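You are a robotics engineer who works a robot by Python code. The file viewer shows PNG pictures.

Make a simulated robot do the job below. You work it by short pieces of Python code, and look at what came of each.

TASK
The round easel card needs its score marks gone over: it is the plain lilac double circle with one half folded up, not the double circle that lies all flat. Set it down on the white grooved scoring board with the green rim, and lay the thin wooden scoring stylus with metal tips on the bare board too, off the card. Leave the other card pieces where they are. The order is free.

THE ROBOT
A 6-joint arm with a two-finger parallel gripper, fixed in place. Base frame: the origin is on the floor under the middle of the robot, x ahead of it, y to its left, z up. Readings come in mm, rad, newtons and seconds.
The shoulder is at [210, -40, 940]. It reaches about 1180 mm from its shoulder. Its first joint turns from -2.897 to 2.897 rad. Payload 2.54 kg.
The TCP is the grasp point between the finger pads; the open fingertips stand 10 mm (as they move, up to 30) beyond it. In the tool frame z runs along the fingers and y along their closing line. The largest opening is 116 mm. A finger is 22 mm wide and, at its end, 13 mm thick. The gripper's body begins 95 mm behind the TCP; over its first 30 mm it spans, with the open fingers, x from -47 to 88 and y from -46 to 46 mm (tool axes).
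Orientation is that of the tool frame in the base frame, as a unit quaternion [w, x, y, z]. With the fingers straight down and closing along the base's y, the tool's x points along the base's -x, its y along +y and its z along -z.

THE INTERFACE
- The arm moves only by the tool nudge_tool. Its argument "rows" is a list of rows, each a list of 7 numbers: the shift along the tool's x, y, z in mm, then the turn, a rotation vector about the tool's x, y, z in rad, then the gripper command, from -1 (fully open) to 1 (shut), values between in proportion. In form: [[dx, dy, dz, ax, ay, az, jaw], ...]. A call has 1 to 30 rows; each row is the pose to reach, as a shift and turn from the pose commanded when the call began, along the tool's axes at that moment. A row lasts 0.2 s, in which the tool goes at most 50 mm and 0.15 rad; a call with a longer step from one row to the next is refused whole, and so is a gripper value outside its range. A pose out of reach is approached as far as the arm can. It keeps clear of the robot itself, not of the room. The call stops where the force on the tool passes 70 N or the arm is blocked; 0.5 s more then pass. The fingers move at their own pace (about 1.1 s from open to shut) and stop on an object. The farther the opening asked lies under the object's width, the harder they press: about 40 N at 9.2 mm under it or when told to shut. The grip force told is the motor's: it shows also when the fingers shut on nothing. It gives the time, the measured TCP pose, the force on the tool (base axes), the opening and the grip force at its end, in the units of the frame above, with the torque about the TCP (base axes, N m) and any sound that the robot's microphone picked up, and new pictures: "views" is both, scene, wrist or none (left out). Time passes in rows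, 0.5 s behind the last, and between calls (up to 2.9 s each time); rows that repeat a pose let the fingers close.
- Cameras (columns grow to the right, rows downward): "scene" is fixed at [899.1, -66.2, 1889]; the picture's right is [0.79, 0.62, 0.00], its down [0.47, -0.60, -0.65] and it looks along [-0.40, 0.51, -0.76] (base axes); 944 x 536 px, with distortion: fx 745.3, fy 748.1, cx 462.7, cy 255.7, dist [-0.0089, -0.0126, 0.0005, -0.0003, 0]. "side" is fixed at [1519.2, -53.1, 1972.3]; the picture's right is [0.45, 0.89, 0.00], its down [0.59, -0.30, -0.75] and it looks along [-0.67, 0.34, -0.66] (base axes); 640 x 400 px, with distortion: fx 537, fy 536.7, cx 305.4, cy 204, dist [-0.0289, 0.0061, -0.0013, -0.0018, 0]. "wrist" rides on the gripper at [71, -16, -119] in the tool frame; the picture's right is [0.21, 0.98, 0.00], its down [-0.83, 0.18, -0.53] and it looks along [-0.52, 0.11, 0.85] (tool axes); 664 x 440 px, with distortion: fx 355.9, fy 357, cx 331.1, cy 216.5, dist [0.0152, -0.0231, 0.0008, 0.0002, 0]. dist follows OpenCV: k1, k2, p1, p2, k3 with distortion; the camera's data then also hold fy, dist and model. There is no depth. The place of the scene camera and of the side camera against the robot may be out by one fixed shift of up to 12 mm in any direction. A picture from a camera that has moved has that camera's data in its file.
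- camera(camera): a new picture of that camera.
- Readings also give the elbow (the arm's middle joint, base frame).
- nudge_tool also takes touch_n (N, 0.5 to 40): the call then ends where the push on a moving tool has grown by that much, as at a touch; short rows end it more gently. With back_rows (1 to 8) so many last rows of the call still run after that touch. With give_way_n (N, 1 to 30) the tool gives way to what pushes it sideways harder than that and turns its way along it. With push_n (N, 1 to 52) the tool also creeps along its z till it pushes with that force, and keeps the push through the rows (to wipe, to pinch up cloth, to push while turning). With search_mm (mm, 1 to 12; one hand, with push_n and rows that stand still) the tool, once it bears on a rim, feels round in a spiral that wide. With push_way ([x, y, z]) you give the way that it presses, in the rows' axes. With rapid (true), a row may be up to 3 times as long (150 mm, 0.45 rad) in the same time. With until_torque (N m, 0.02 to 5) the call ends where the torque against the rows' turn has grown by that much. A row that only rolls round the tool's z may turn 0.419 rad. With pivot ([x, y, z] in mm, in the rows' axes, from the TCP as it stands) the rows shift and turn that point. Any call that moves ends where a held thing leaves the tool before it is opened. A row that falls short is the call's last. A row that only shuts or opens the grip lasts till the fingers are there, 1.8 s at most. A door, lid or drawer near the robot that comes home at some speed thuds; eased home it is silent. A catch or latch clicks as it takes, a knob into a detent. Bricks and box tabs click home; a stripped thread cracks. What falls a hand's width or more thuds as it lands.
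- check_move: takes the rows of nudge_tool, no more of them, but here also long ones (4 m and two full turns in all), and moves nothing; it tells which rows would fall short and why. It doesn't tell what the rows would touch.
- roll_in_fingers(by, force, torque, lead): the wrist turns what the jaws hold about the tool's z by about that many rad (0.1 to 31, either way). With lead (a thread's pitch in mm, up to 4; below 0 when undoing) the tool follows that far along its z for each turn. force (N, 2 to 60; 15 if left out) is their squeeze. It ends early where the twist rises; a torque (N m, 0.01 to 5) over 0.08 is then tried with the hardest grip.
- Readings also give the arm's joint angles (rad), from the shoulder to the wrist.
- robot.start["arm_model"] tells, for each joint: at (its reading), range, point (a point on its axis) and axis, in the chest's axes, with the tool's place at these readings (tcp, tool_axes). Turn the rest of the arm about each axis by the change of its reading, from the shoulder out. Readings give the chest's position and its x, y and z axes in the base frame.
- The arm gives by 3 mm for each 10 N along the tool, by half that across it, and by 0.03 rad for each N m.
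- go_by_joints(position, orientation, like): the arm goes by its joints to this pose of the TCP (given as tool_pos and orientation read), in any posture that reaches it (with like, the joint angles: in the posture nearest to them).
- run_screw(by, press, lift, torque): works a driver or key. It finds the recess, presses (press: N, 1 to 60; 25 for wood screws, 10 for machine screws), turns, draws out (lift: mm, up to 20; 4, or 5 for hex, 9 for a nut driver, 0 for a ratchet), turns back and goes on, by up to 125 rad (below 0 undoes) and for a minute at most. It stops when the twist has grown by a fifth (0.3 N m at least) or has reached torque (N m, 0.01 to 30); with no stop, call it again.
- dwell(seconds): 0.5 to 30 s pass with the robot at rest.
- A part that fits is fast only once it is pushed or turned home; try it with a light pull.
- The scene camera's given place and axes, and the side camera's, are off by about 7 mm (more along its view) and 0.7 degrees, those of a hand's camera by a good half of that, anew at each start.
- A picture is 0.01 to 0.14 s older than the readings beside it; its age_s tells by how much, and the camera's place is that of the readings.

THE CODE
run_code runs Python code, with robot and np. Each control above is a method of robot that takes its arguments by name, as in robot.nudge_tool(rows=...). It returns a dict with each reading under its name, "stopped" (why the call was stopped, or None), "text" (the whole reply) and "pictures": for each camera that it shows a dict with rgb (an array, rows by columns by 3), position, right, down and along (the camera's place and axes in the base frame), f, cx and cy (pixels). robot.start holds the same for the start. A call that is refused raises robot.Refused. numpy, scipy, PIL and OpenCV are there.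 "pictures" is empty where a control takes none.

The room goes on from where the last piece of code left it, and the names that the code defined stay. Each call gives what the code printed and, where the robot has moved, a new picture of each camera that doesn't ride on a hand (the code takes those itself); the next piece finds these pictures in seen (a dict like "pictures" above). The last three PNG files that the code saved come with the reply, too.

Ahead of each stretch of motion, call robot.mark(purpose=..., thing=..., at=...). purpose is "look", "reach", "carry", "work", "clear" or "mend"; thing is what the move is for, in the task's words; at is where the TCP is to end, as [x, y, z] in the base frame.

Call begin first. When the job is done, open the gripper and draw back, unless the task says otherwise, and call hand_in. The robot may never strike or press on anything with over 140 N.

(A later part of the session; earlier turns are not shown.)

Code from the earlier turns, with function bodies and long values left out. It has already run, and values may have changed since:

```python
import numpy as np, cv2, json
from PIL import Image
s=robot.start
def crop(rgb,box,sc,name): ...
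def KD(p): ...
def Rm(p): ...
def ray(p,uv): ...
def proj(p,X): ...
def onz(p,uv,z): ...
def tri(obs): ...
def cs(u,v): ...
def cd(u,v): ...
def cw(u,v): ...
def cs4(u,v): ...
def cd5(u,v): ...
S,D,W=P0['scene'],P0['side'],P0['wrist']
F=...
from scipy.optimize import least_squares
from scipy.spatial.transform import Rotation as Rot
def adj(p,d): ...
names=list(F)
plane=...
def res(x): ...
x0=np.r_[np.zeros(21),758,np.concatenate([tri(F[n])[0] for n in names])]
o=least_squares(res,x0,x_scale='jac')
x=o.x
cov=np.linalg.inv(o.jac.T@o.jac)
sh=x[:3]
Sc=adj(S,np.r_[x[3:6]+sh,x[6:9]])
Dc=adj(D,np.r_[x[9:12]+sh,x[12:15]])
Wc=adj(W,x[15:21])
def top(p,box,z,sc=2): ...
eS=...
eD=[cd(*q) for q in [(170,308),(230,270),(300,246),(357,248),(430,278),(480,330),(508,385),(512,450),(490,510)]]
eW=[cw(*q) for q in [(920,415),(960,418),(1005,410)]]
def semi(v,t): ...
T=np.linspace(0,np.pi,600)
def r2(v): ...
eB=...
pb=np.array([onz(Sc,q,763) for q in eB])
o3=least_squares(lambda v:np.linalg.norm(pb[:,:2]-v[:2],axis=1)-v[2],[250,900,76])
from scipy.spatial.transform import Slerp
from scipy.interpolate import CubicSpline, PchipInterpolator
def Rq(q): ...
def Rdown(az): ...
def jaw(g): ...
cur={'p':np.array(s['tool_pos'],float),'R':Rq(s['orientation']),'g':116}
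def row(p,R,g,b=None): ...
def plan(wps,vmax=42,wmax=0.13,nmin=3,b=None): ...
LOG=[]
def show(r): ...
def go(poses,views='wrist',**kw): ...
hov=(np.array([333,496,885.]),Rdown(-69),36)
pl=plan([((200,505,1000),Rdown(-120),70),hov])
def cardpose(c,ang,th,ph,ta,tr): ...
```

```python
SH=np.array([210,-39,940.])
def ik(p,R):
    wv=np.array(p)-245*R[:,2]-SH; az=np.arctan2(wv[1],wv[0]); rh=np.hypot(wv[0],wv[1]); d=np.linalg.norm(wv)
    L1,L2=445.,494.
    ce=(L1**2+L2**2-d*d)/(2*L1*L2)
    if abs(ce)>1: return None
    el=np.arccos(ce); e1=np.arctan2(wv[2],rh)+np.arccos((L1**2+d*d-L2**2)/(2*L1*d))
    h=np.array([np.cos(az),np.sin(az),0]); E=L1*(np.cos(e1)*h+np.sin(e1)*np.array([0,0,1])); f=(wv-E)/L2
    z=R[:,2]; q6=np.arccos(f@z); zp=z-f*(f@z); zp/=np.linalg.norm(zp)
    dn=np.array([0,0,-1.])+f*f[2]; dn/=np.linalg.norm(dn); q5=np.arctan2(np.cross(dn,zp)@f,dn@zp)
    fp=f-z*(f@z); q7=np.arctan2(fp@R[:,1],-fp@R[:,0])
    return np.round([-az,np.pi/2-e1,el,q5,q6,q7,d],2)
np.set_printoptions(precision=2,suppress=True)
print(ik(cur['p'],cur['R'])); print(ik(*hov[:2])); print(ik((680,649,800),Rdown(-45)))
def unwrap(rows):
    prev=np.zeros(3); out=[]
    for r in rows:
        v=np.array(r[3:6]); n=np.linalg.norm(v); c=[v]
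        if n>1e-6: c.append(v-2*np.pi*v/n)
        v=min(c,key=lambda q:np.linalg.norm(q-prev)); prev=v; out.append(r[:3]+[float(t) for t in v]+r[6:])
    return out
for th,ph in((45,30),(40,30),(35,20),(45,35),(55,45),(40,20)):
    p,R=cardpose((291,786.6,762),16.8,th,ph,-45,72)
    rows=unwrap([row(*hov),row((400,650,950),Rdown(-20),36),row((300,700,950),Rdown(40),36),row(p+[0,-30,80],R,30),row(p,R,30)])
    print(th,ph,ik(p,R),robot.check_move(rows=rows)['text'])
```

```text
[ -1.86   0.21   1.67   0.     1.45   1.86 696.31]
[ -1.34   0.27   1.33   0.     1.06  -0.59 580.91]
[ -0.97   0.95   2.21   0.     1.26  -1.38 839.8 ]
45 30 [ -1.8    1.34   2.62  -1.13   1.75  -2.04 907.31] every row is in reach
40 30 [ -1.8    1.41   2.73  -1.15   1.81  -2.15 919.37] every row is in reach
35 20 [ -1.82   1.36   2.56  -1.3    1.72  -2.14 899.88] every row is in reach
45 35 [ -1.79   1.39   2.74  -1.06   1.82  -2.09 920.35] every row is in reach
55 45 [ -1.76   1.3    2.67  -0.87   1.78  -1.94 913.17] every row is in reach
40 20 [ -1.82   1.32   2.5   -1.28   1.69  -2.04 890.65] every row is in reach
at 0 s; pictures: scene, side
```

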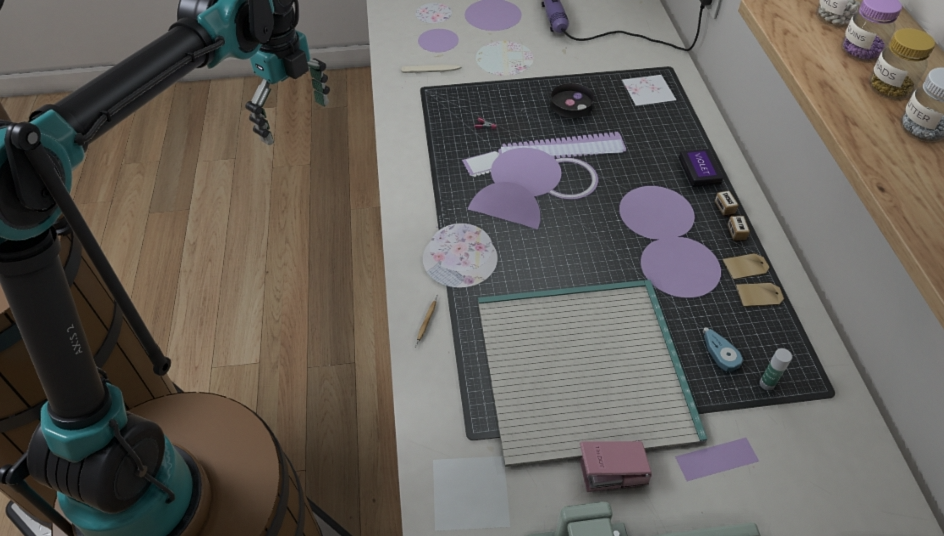

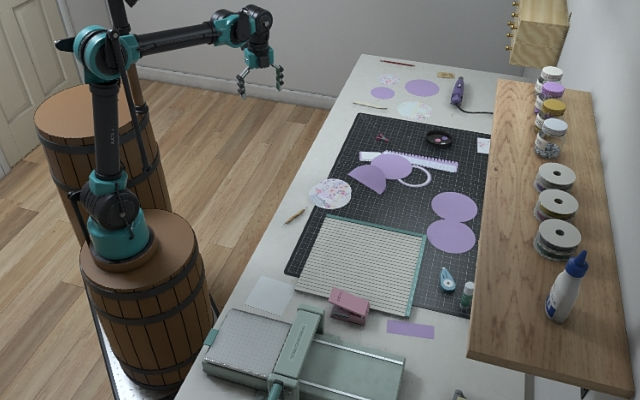

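```python
# shelf front edge (two-view line), for clearance
for uv in((497,82),(467,358)):
    o_,d_=ray(Dc,uv); o1,d1=ray(Sc,(742,8)); _,d2=ray(Sc,(943,290)); n_=np.cross(d1,d2); X=o_+d_*((o1-o_)@n_)/(d_@n_); print('shelf',X,((X[0]-380)+(X[1]-589))*.707)
robot.mark(purpose='reach',thing='wooden scoring stylus',at=[333,496,790])
hov=(np.array([333,496,875.]),Rdown(-69),32)
r=go(plan([((215,503,990),Rdown(-112),66),hov]))
W1=r['pictures']['wrist']; crop(W1['rgb'],(0,0,664,440),2,'a.png')
```

```text
shelf [ 572.04 1007.41 1248.01] 431.59139541230985
shelf [1234.14  347.94 1284.67] 433.4428701470214
time: 4.3
tool_pos: [331.3, 495.5, 877.4]
orientation: [0.001, 0.824, -0.567, -0.001]
ft_force: [-0.3, -0.3, 1.0]
torque: [0.01, -0.02, -0.03]
finger_gap: 32.3
gripper_force: 0.2
joint angles: [-1.346, 0.311, 0.0, 2.229, 0.002, 1.571, -0.588]
elbow: [239.8, 93.2, 1363.7]
joints allow a turn about the tool's z of: [3.491, -2.269]
chest position: [210.4, 1.9, 939.9]
chest axes: [[1.0, 0.0, -0.0005], [0.0, 1.0, -0.0012], [0.0005, 0.0012, 1.0]]
at 4 s; pictures: scene, side, a.png
```

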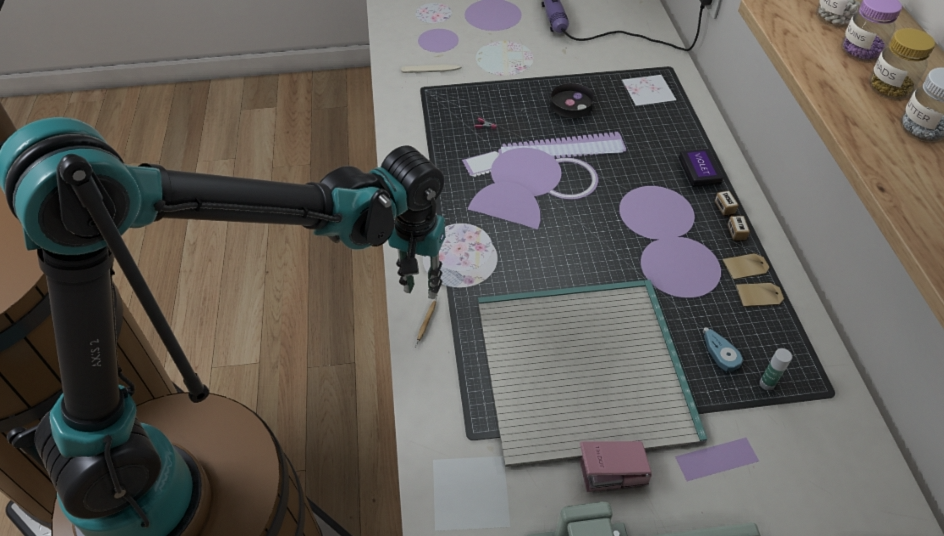

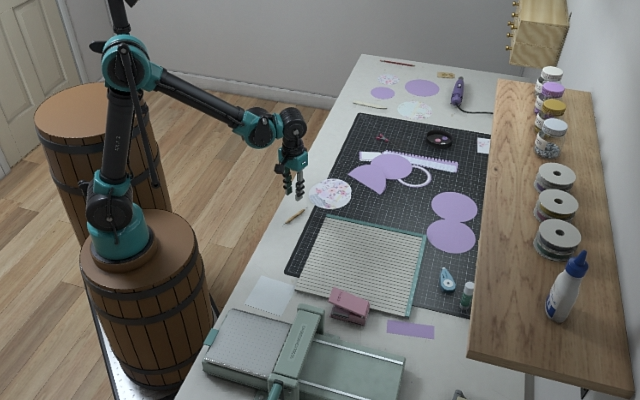

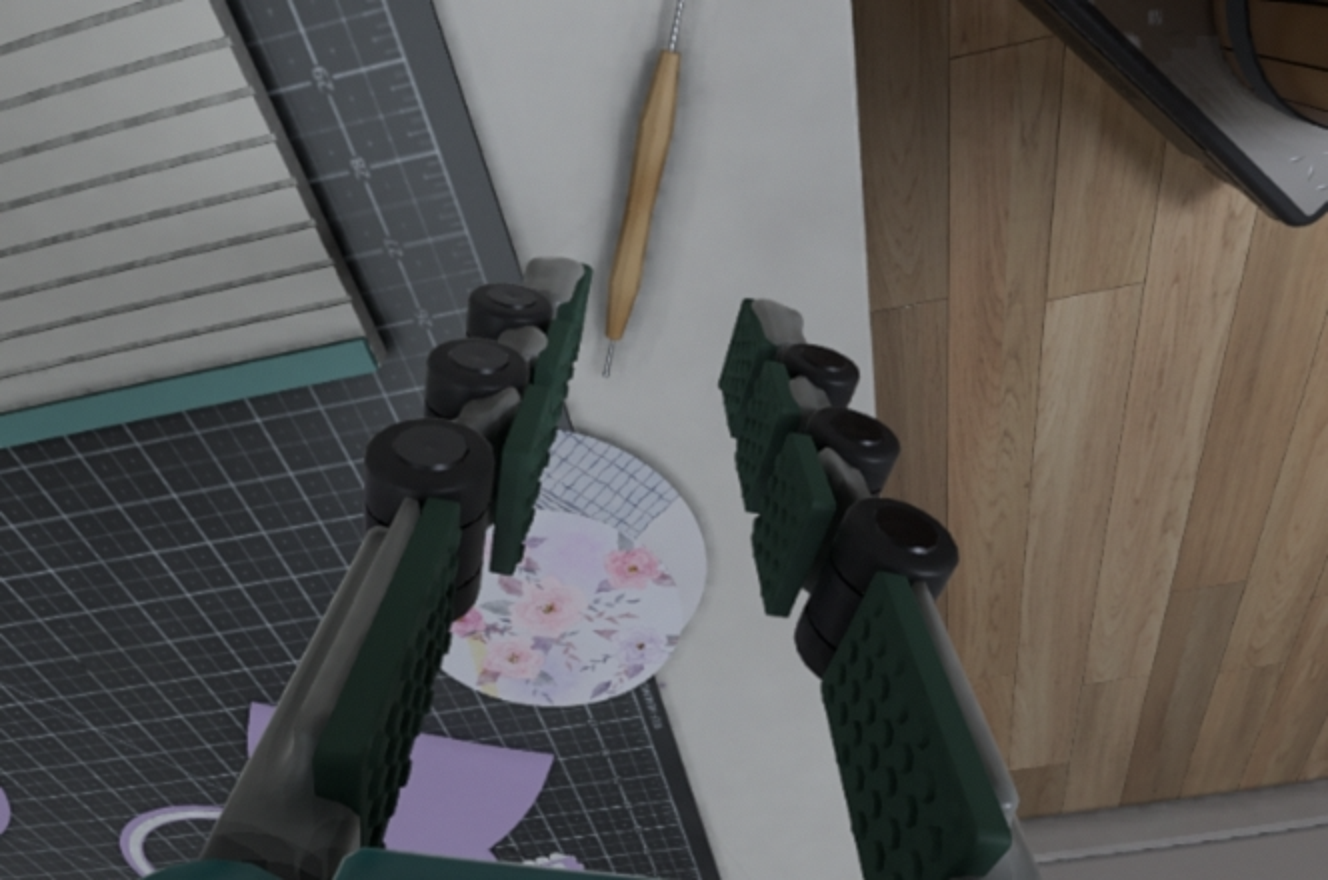

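```python
c_=robot.camera(camera='wrist'); print(c_['text'], c_['taken']); W1b=c_['pictures']['wrist']; print(W1['position'],W1b['position'],W1['age_s'])
print(Rq(r['orientation']).T@(W1['position']-r['tool_pos']), Rq(s['orientation']).T@(W['position']-s['tool_pos']))
W1=W1b
crop(W1['rgb'],(150,0,450,230),5,'a.png'); crop(W1['rgb'],(50,220,400,440),4,'b.png')
crop(seen['scene']['rgb'],(370,200,480,360),7,'c.png')
```

```text
taken 
[370.8 434.9 992.3] [370.8 434.9 992.3] 0.123
[  70.65  -14.92 -114.98] [  72.97  -13.65 -117.2 ]
at 4 s; pictures: a.png, b.png, c.png
```

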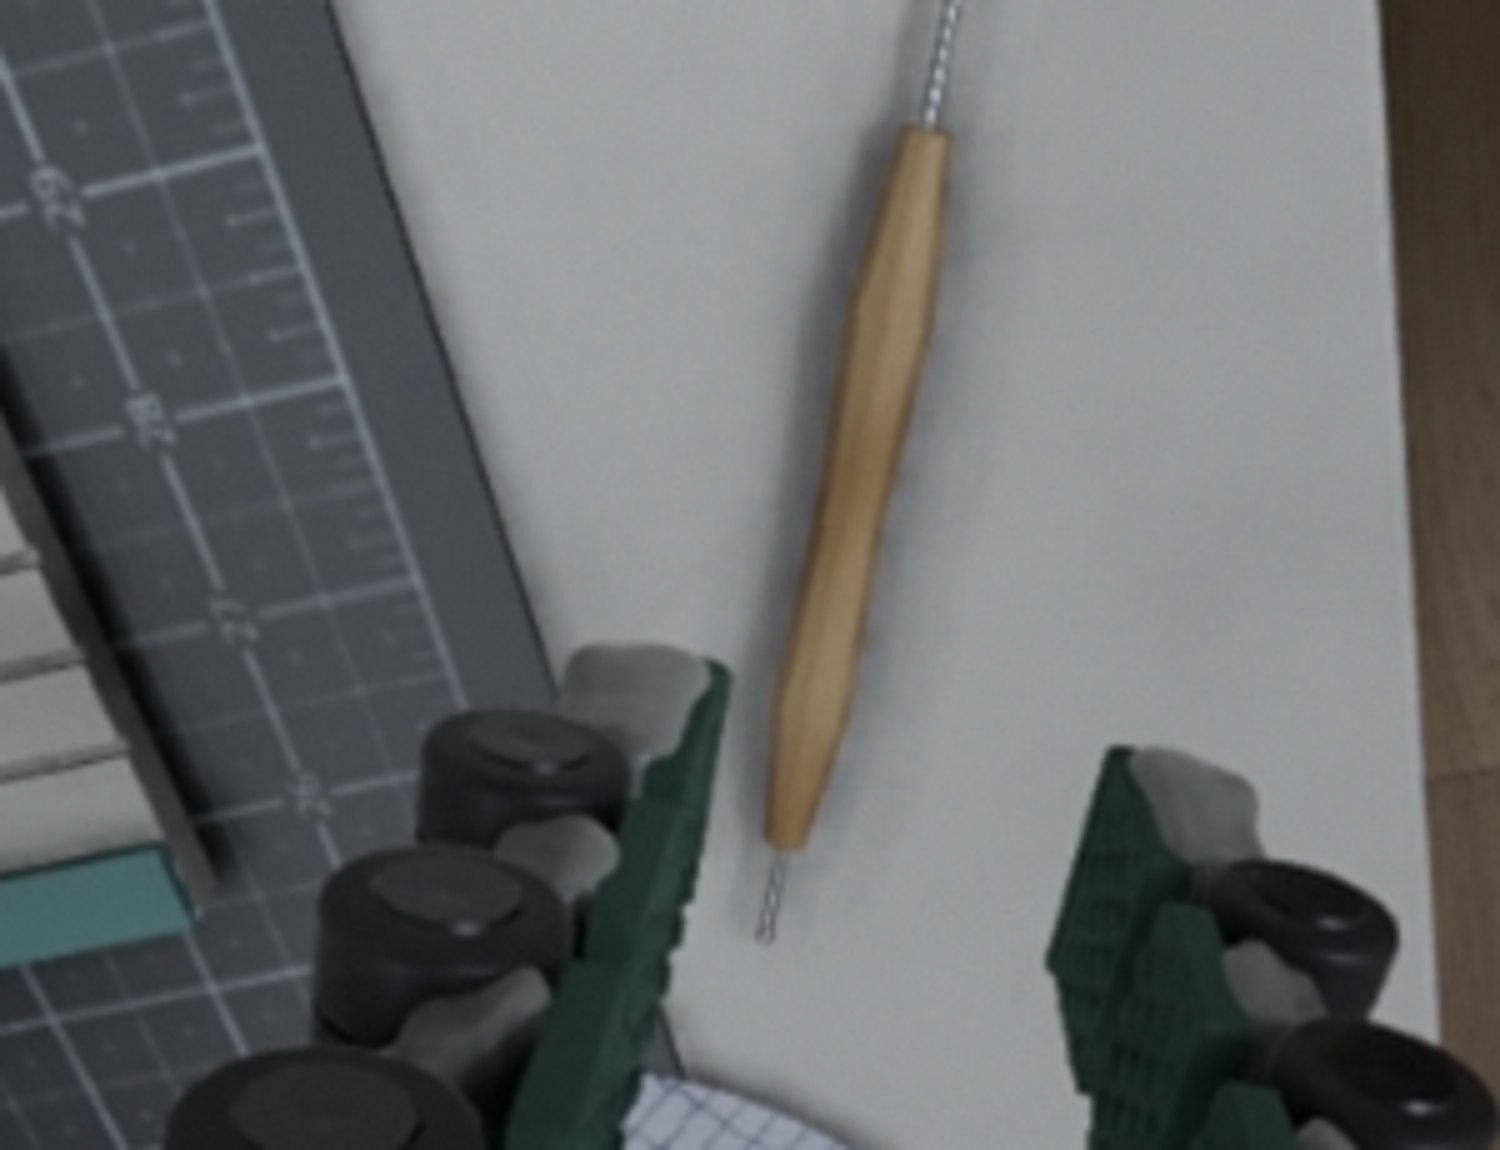

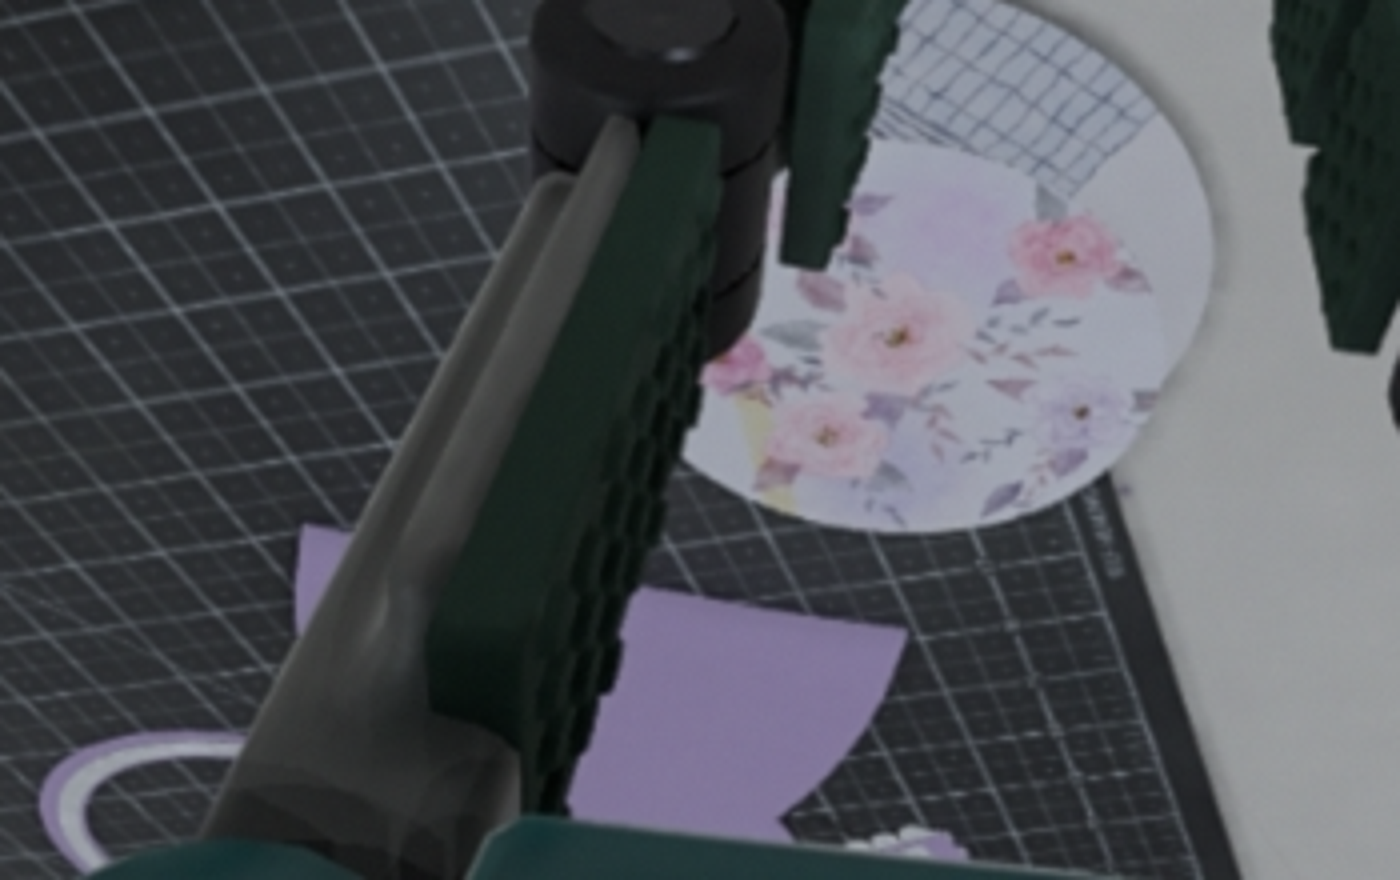

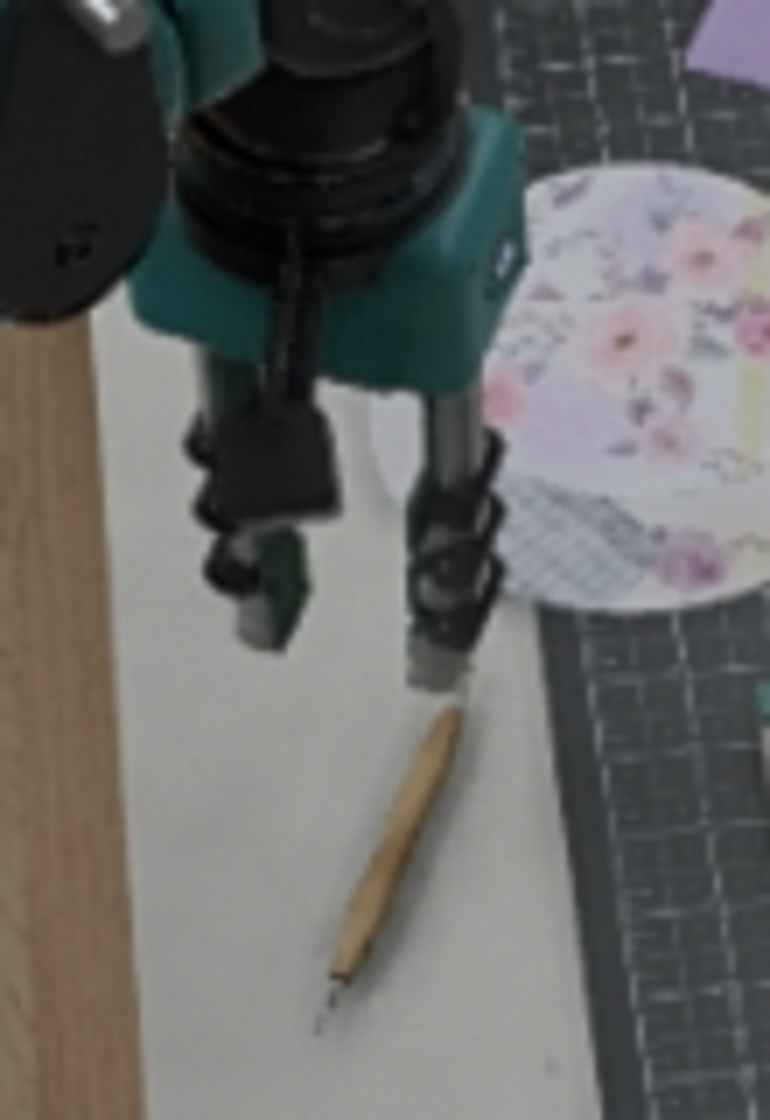

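```python
def mk(x0,y0,sc): return lambda u,v:(x0+(u+.5)/sc-.5,y0+(v+.5)/sc-.5)
a1=mk(150,0,5); b1=mk(50,220,4)
OBS={k:[({id(S):'S',id(D):'D',id(W):'W0'}[id(p)],uv) for p,uv in o_] for k,o_ in F.items()}
OBS['foldL'].append(('W1',b1(907,629))); OBS['foldR'].append(('W1',b1(301,524)))
OBS['styl1'].append(('W1',a1(764,942))); OBS['stylw1'].append(('W1',a1(785,848))); OBS['stylw2'].append(('W1',a1(928,130)))
OBS['flower'].append(('W1',b1(899,336)))
OBS['fl2']=[('S',cs4(158,588)),('W0',cw(626,190)),('W1',b1(1065,257))]
OBS['fl3']=[('S',cs4(283,507)),('W0',cw(771,245)),('W1',b1(828,434))]
OBS['fl4']=[('W0',cw(723,156)),('W1',b1(1081,411))]
OBS['boardTL']=[('S',cs4(313,750)),('D',cd5(282,472)),('W0',cw(493,380)),('W1',a1(194,922))]
OBS['rimin']=[('S',cs4(316,772)),('W0',cw(479,388)),('W1',a1(163,846))]
plane.update(fl2=3,fl3=3,fl4=3,rimin=12,foldL=3,foldR=3)
CAM={'S':S,'D':D,'W0':W,'W1':W1}
def adjw(p,d,e):
    R=Rm(p); return adj(p,np.r_[R.T@d[:3]+e[:3],R.T@d[3:6]+e[3:6]])
def BA(extra=None):
    nm=list(OBS); ws=[k for k in CAM if k[0]=='W']; nw=len(ws)
    def cams(x):
        c={'S':adj(S,np.r_[x[3:6]+x[:3],x[6:9]]),'D':adj(D,np.r_[x[9:12]+x[:3],x[12:15]])}
        for i,k in enumerate(ws): c[k]=adjw(CAM[k],x[15:21],x[22+6*i:28+6*i])
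        return c
    def res(x):
        c=cams(x); pts=x[22+6*nw:].reshape(-1,3); e=x[22:22+6*nw].reshape(-1,6)
        r=[x[:3]/6,x[3:6]/5,x[6:9]/0.008,x[9:12]/5,x[12:15]/0.008,x[15:18]/2.5,x[18:21]/0.005,e[:,:3].ravel()/1.0,e[:,3:].ravel()/0.002]
        for n,X in zip(nm,pts):
            for k,uv in OBS[n]: r.append((proj(c[k],X)[0]-uv)/0.6)
            if n in plane: r.append([(X[2]-x[21]-plane[n])/2])
        if extra: r.append(extra(x,dict(zip(nm,pts)),c))
        return np.concatenate(r)
    x0=np.r_[np.zeros(21),759,np.zeros(6*nw),np.concatenate([tri([(CAM[k],uv) for k,uv in OBS[n]])[0] for n in nm])]
    o=least_squares(res,x0,x_scale='jac',loss='soft_l1',f_scale=2); x=o.x
    print('cost',o.cost,'handeye',x[15:18],x[18:21]*57.3,'z0',x[21],np.sqrt(np.diag(np.linalg.inv(o.jac.T@o.jac)))[21]); print(x[22:22+6*nw].reshape(-1,6)*[1,1,1,57,57,57])
    return x,cams(x),dict(zip(nm,x[22+6*nw:].reshape(-1,3)))
xb,CC,PT=BA()
for n,X in PT.items(): print(n,X)
# mat inch marks
g=[onz(CC['W1'],a1(*q),xb[21]+2) for q in((260,150),(343,380),(413,582))]; print(np.linalg.norm(g[0]-g[1]),np.linalg.norm(g[1]-g[2]))
# finger tip corners in the tool frame, taking x=+11
Rt=Rq(r['orientation']); pt=np.array(r['tool_pos'])
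for nm_,uv in(('L',a1(728,668)),('R',a1(1112,746)),('R far',a1(1047,963))):
    o_,d_=ray(CC['W1'],uv); o_=Rt.T@(o_-pt); d_=Rt.T@d_
    print(nm_,[o_+d_*(zz-o_[2])/d_[2] for zz in(15,20,25,30)])
```

```text
cost 17.831806511783068 handeye [-0.38  5.09  2.43] [-0.26  0.02 -0.04] z0 759.8734932352303 3.9984970922632836
[[ 0.31 -0.1   0.03 -0.01 -0.04 -0.07]
 [-0.3   0.27 -0.02 -0.01  0.01  0.08]]
foldL [224.12 763.1  763.68]
foldR [371.89 807.92 762.99]
tagcorner [120.1  875.49 763.08]
stripfar [ 345.23 1170.09  761.66]
boardTL [386.76 588.52 773.49]
boardTR [618.4  822.24 774.48]
boardBL [619.76 358.3  767.26]
styl1 [317.46 552.55 764.07]
styl2 [360.54 439.27 763.53]
stylw1 [322.75 538.17 764.57]
stylw2 [355.12 453.36 764.14]
matBL [544.42 357.94 761.39]
flower [277.33 669.25 762.63]
fl2 [258.85 628.2  762.27]
fl3 [275.78 708.46 761.78]
fl4 [229.51 667.87 762.25]
rimin [394.72 581.14 771.93]
25.635963458291975 25.338560800262197
L [array([ 16.91, -17.11,  15.  ]), array([ 15.08, -17.23,  20.  ]), array([ 13.25, -17.36,  25.  ]), array([ 11.42, -17.48,  30.  ])]
R [array([17.13, 13.02, 15.  ]), array([15.3 , 14.05, 20.  ]), array([13.48, 15.09, 25.  ]), array([11.66, 16.12, 30.  ])]
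R far [array([-2.44, 12.98, 15.  ]), array([-5.01, 14.01, 20.  ]), array([-7.58, 15.04, 25.  ]), array([-10.15,  16.07,  30.  ])]
at 4 s; pictures: none, as the robot has not moved
```

```python
robot.mark(purpose='reach',thing='wooden scoring stylus',at=[339,496,791])
Rs_=Rdown(-69.1)
r=go(plan([((339,495.8,835),Rs_,27),((339,495.8,799),Rs_,26)],vmax=26))
W2=r['pictures']['wrist']; r2_=r; crop(W2['rgb'],(0,0,664,440),2,'a.png')
```

```text
time: 5.7
tool_pos: [337.0, 496.3, 800.2]
orientation: [-0.001, 0.824, -0.567, 0.0]
ft_force: [0.6, -0.8, -0.5]
torque: [-0.02, -0.03, 0.03]
finger_gap: 26.2
gripper_force: 0.1
joint angles: [-1.337, 0.438, 0.0, 2.421, 0.0, 1.569, -0.597]
elbow: [253.6, 142.2, 1339.8]
joints allow a turn about the tool's z of: [3.491, -2.269]
chest position: [210.4, 2.1, 939.9]
chest axes: [[1.0, 0.0, -0.0006], [0.0, 1.0, -0.0013], [0.0006, 0.0013, 1.0]]
at 6 s; pictures: scene, side, a.png
```

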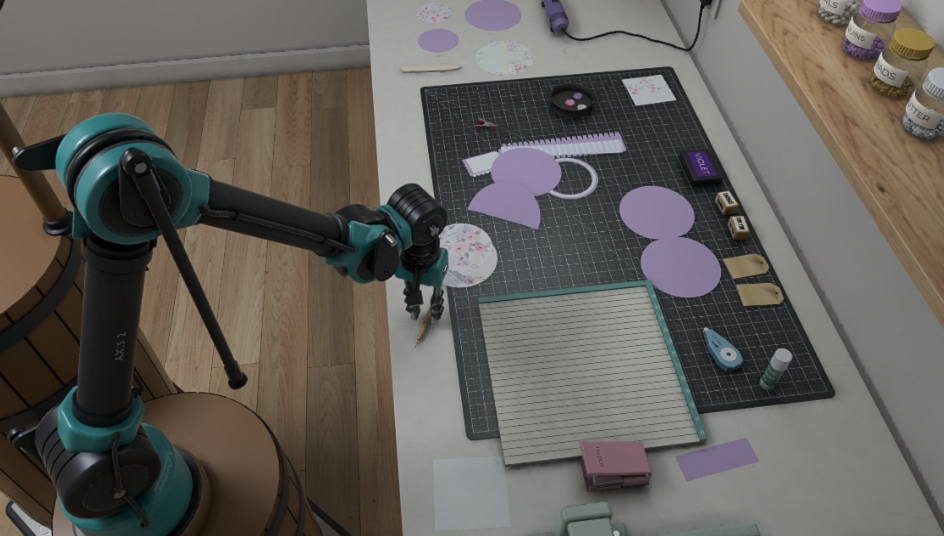

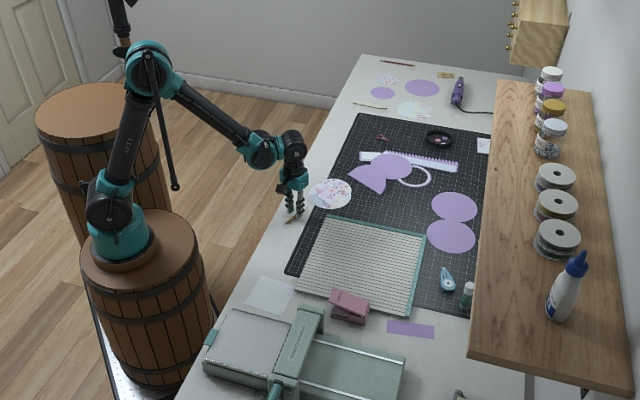

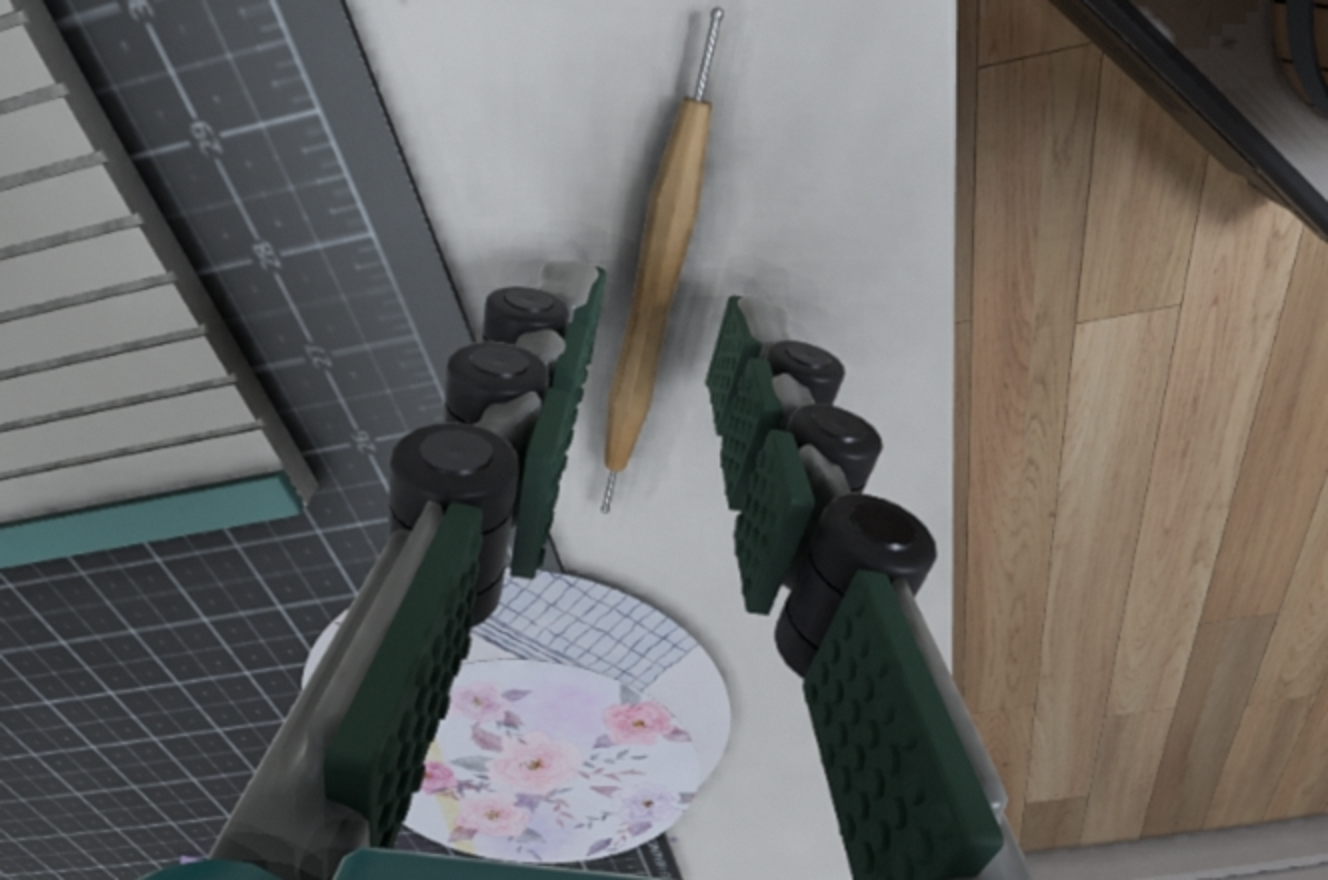

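```python
f2=mk(0,0,2)
CAM['W2']=W2
for n,q in dict(styl1=(605,511),styl2=(717,11),stylw1=(615,468),stylw2=(698,101),flower=(534,764),fl2=(639,722),fl3=(492,815),fl4=(648,802),boardTL=(302,513),rimin=(281,476)).items(): OBS[n].append(('W2',f2(*q)))
xb,CC,PT=BA()
Rt=Rq(r['orientation']); pt=np.array(r['tool_pos'])
for n in('stylw1','stylw2'): print(PT[n],Rt.T@(PT[n]-pt))
p0=cur['p'].copy()
r=go([(p0+np.array([0.93,0.36,0])*min(1,k/2)*1.0+[0,0,-dz],Rs_,26) for k,dz in enumerate((3,6,8,10,11.5,13),1)],touch_n=3)
crop(r['pictures']['wrist']['rgb'],(200,0,470,300),4,'a.png')
```

```text
cost 24.494916813732566 handeye [0.02 5.68 2.63] [-0.28  0.04 -0.06] z0 759.57704457809 3.7475984401558584
[[ 0.34 -0.07  0.05 -0.   -0.05 -0.08]
 [ 1.13  0.74 -0.36  0.   -0.09  0.05]
 [-1.77 -0.46  0.31 -0.01  0.11  0.04]]
[323.98 539.07 764.09] [-44.56  -3.06  36.17]
[356.29 454.24 763.86] [46.22 -2.93 36.3 ]
time: 7.7
tool_pos: [338.1, 496.6, 789.8]
orientation: [0.0, 0.824, -0.567, 0.0]
ft_force: [0.5, -1.3, 1.4]
torque: [-0.01, 0.0, 0.02]
finger_gap: 26.2
gripper_force: 0.0
joint angles: [-1.337, 0.461, 0.0, 2.447, -0.002, 1.569, -0.597]
elbow: [254.7, 151.1, 1338.8]
joints allow a turn about the tool's z of: [3.491, -2.269]
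chest position: [210.4, 2.0, 939.9]
chest axes: [[1.0, 0.0, -0.0005], [0.0, 1.0, -0.0012], [0.0005, 0.0012, 1.0]]
stopped in row 6: the force on the tool changed by as much as was asked; the commanded pose now lies on the row's line, as far along as the tool got
at 8 s; pictures: scene, side, a.png
```

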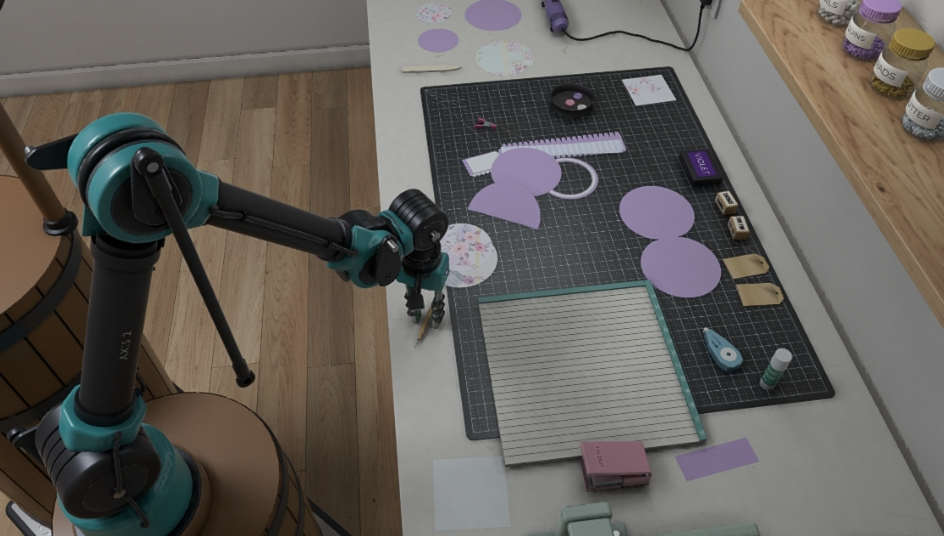

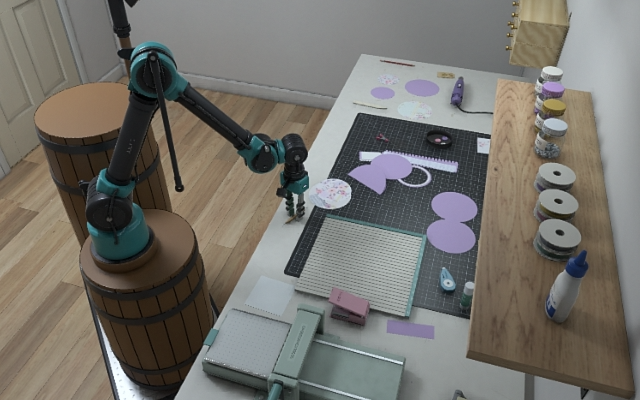

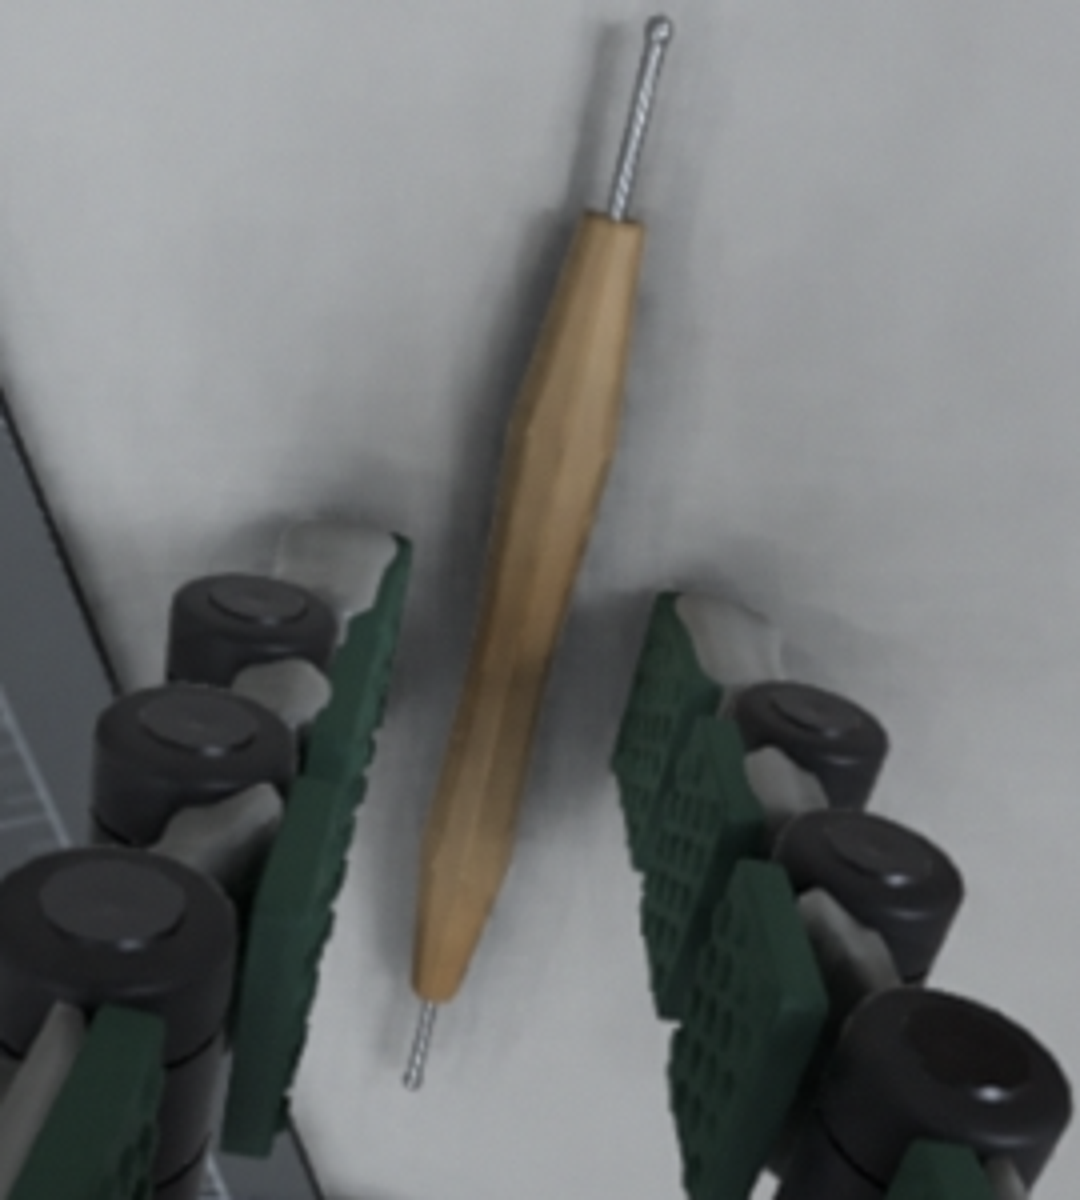

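```python
pg=cur['p']+[0.5,0.2,1.0]
r=go([(pg,cur['R'],18),(pg,cur['R'],10),(pg,cur['R'],3),(pg,cur['R'],3)])
crop(r['pictures']['wrist']['rgb'],(200,0,470,300),4,'a.png')
```

```text
time: 9.1
tool_pos: [339.7, 496.6, 789.6]
orientation: [0.002, 0.824, -0.567, 0.0]
ft_force: [-0.3, -0.8, 0.6]
mean force: [-0.08, 0.08, 0.86]
torque: [0.0, 0.0, 0.04]
finger_gap: 8.7
gripper_force: 21.9
joint angles: [-1.335, 0.461, 0.0, 2.443, 0.0, 1.573, -0.6]
elbow: [254.7, 151.1, 1338.8]
joints allow a turn about the tool's z of: [3.491, -2.269]
chest position: [210.4, 2.0, 939.9]
chest axes: [[1.0, 0.0, -0.0005], [0.0, 1.0, -0.0012], [0.0005, 0.0012, 1.0]]
at 9 s; pictures: scene, side, a.png
```

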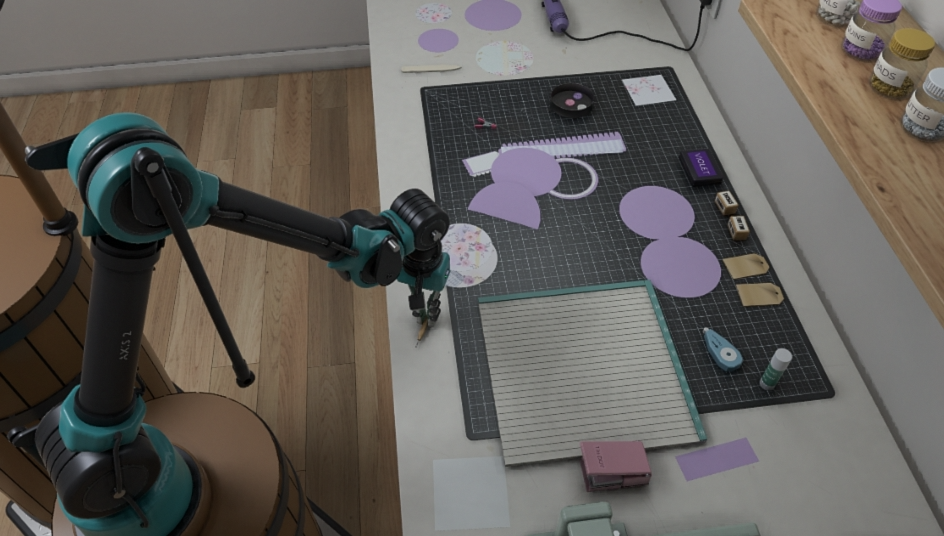

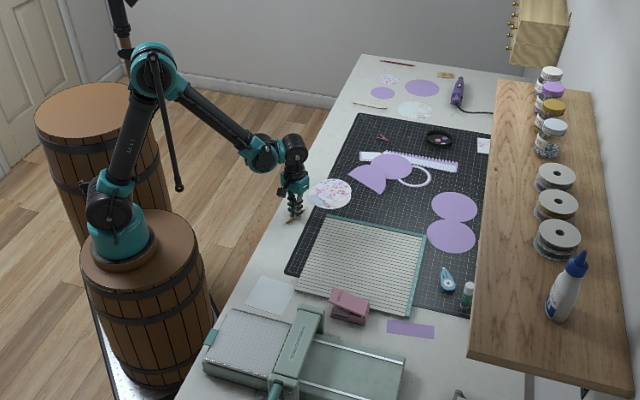

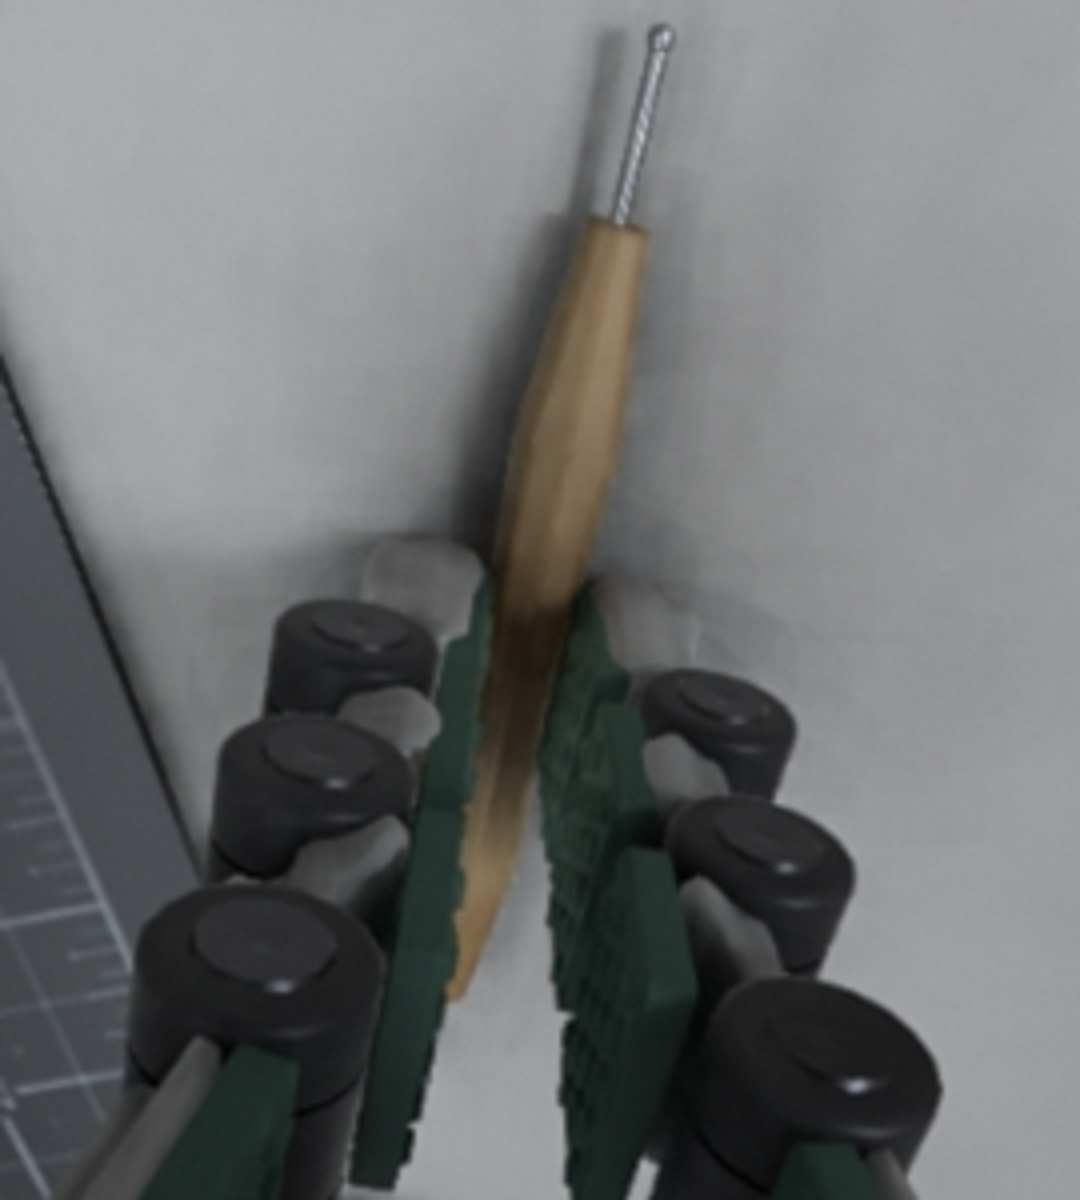

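```python
robot.mark(purpose='carry',thing='wooden scoring stylus',at=[686,656,801])
Rp=Rdown(-45)
pl=plan([((345,499,830),Rs_,3),((420,534,865),Rdown(-64),3),((610,621,865),Rdown(-50),3),((682,654,835),Rp,3),((686,656,809),Rp,3)])
print(len(pl),robot.check_move(rows=[row(*q) for q in pl])['text'])
r=go(pl); W3=r['pictures']['wrist']; crop(W3['rgb'],(0,0,664,440),2,'a.png')
```

```text
14 every row is in reach
time: 12.4
tool_pos: [687.4, 656.7, 807.3]
orientation: [0.0, 0.923, -0.384, 0.001]
ft_force: [0.7, 0.1, -0.2]
torque: [-0.03, 0.02, 0.01]
finger_gap: 8.7
gripper_force: 21.8
joint angles: [-0.97, 0.983, 0.0, 1.911, -0.002, 1.571, -1.382]
elbow: [418.7, 265.4, 1186.8]
joints allow a turn about the tool's z of: [4.363, -1.571]
chest position: [210.2, 1.5, 939.5]
chest axes: [[1.0, -0.0001, -0.0009], [0.0001, 1.0, -0.0019], [0.0009, 0.0019, 1.0]]
at 12 s; pictures: scene, side, a.png
```

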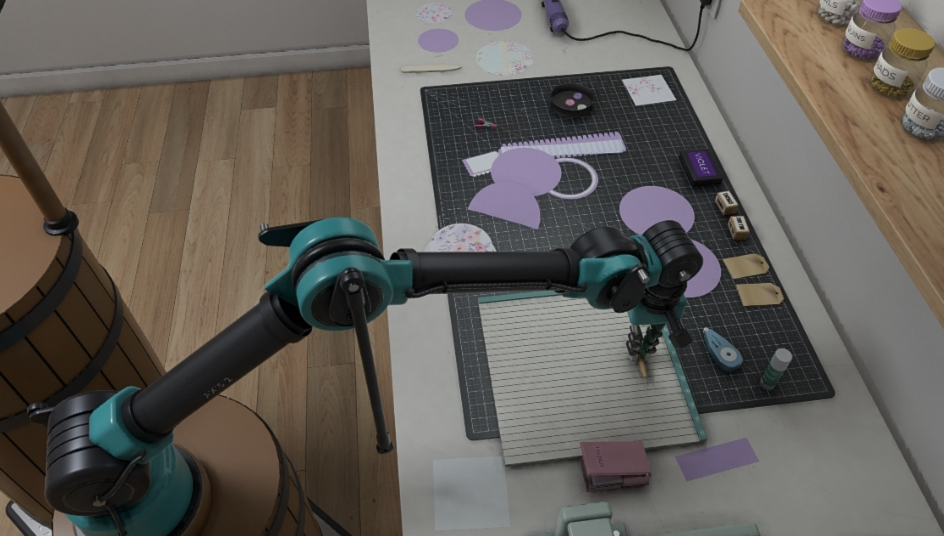

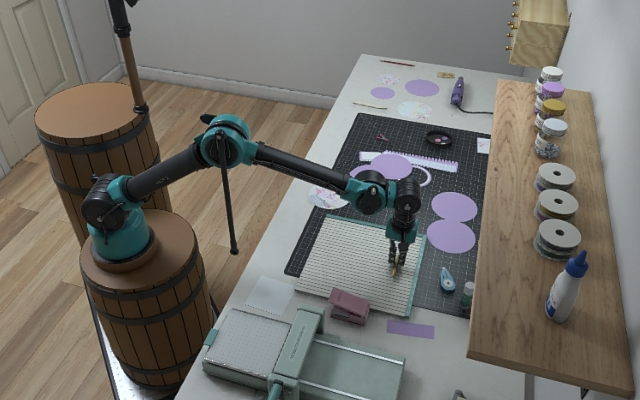

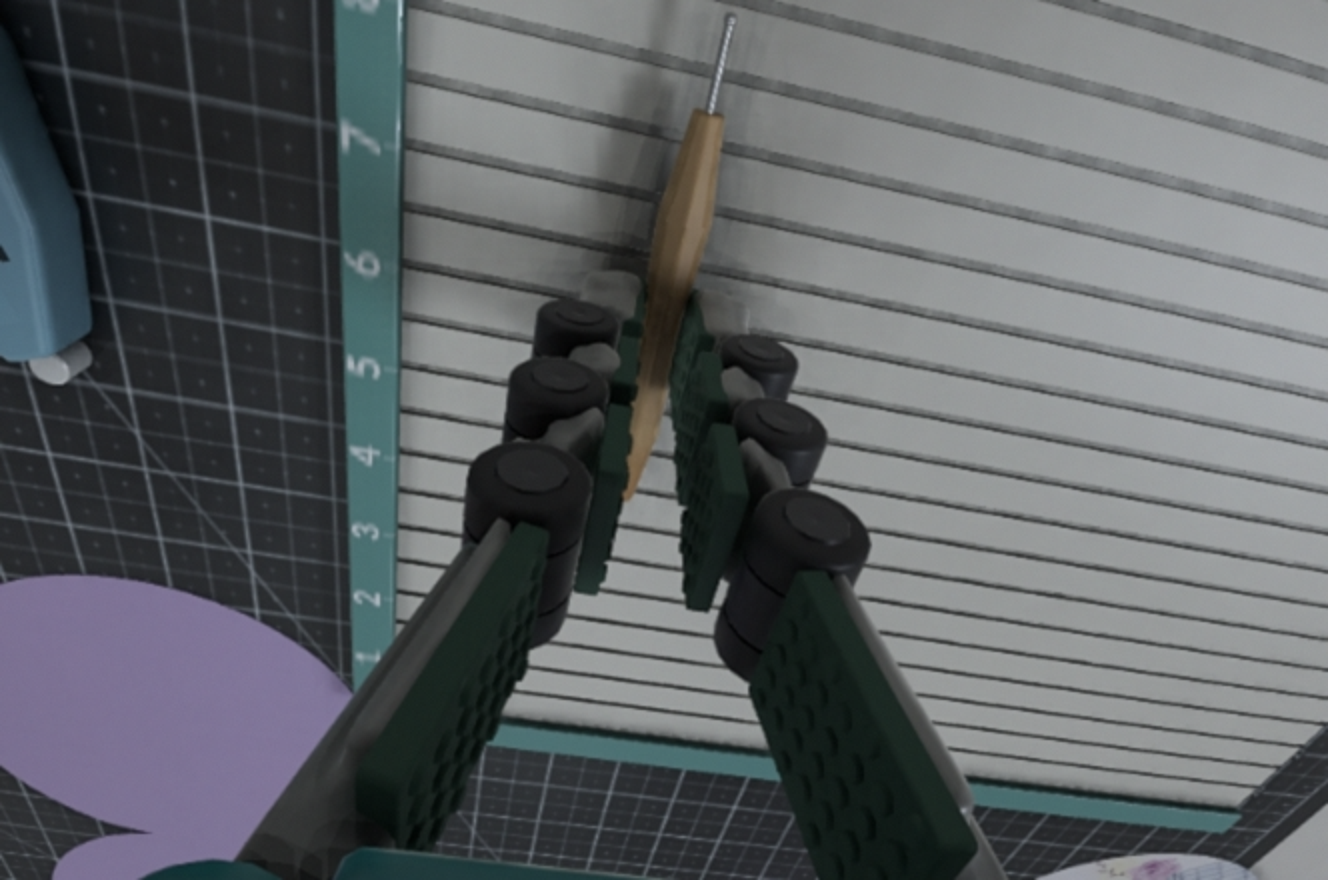

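```python
p0=cur['p'].copy()
r=go([(p0+[0,0,-dz],Rp,3) for dz in (2.5,5,7,9,10.5,12,13.5,15)],touch_n=2.5)
crop(r['pictures']['wrist']['rgb'],(200,0,470,300),4,'a.png')
```

```text
time: 13.7
tool_pos: [685.8, 658.2, 801.1]
orientation: [0.0, 0.923, -0.384, 0.001]
ft_force: [-0.1, -0.3, 0.2]
torque: [0.0, 0.0, -0.03]
finger_gap: 8.7
gripper_force: 21.8
joint angles: [-0.972, 0.99, 0.0, 1.92, -0.002, 1.571, -1.381]
elbow: [417.7, 265.3, 1184.7]
joints allow a turn about the tool's z of: [4.363, -1.571]
chest position: [210.2, 1.5, 939.5]
chest axes: [[1.0, 0.0, -0.0009], [0.0, 1.0, -0.0019], [0.0009, 0.0019, 1.0]]
stopped in row 4: the force on the tool changed by as much as was asked; the commanded pose now lies on the row's line, as far along as the tool got
at 14 s; pictures: scene, side, a.png
```

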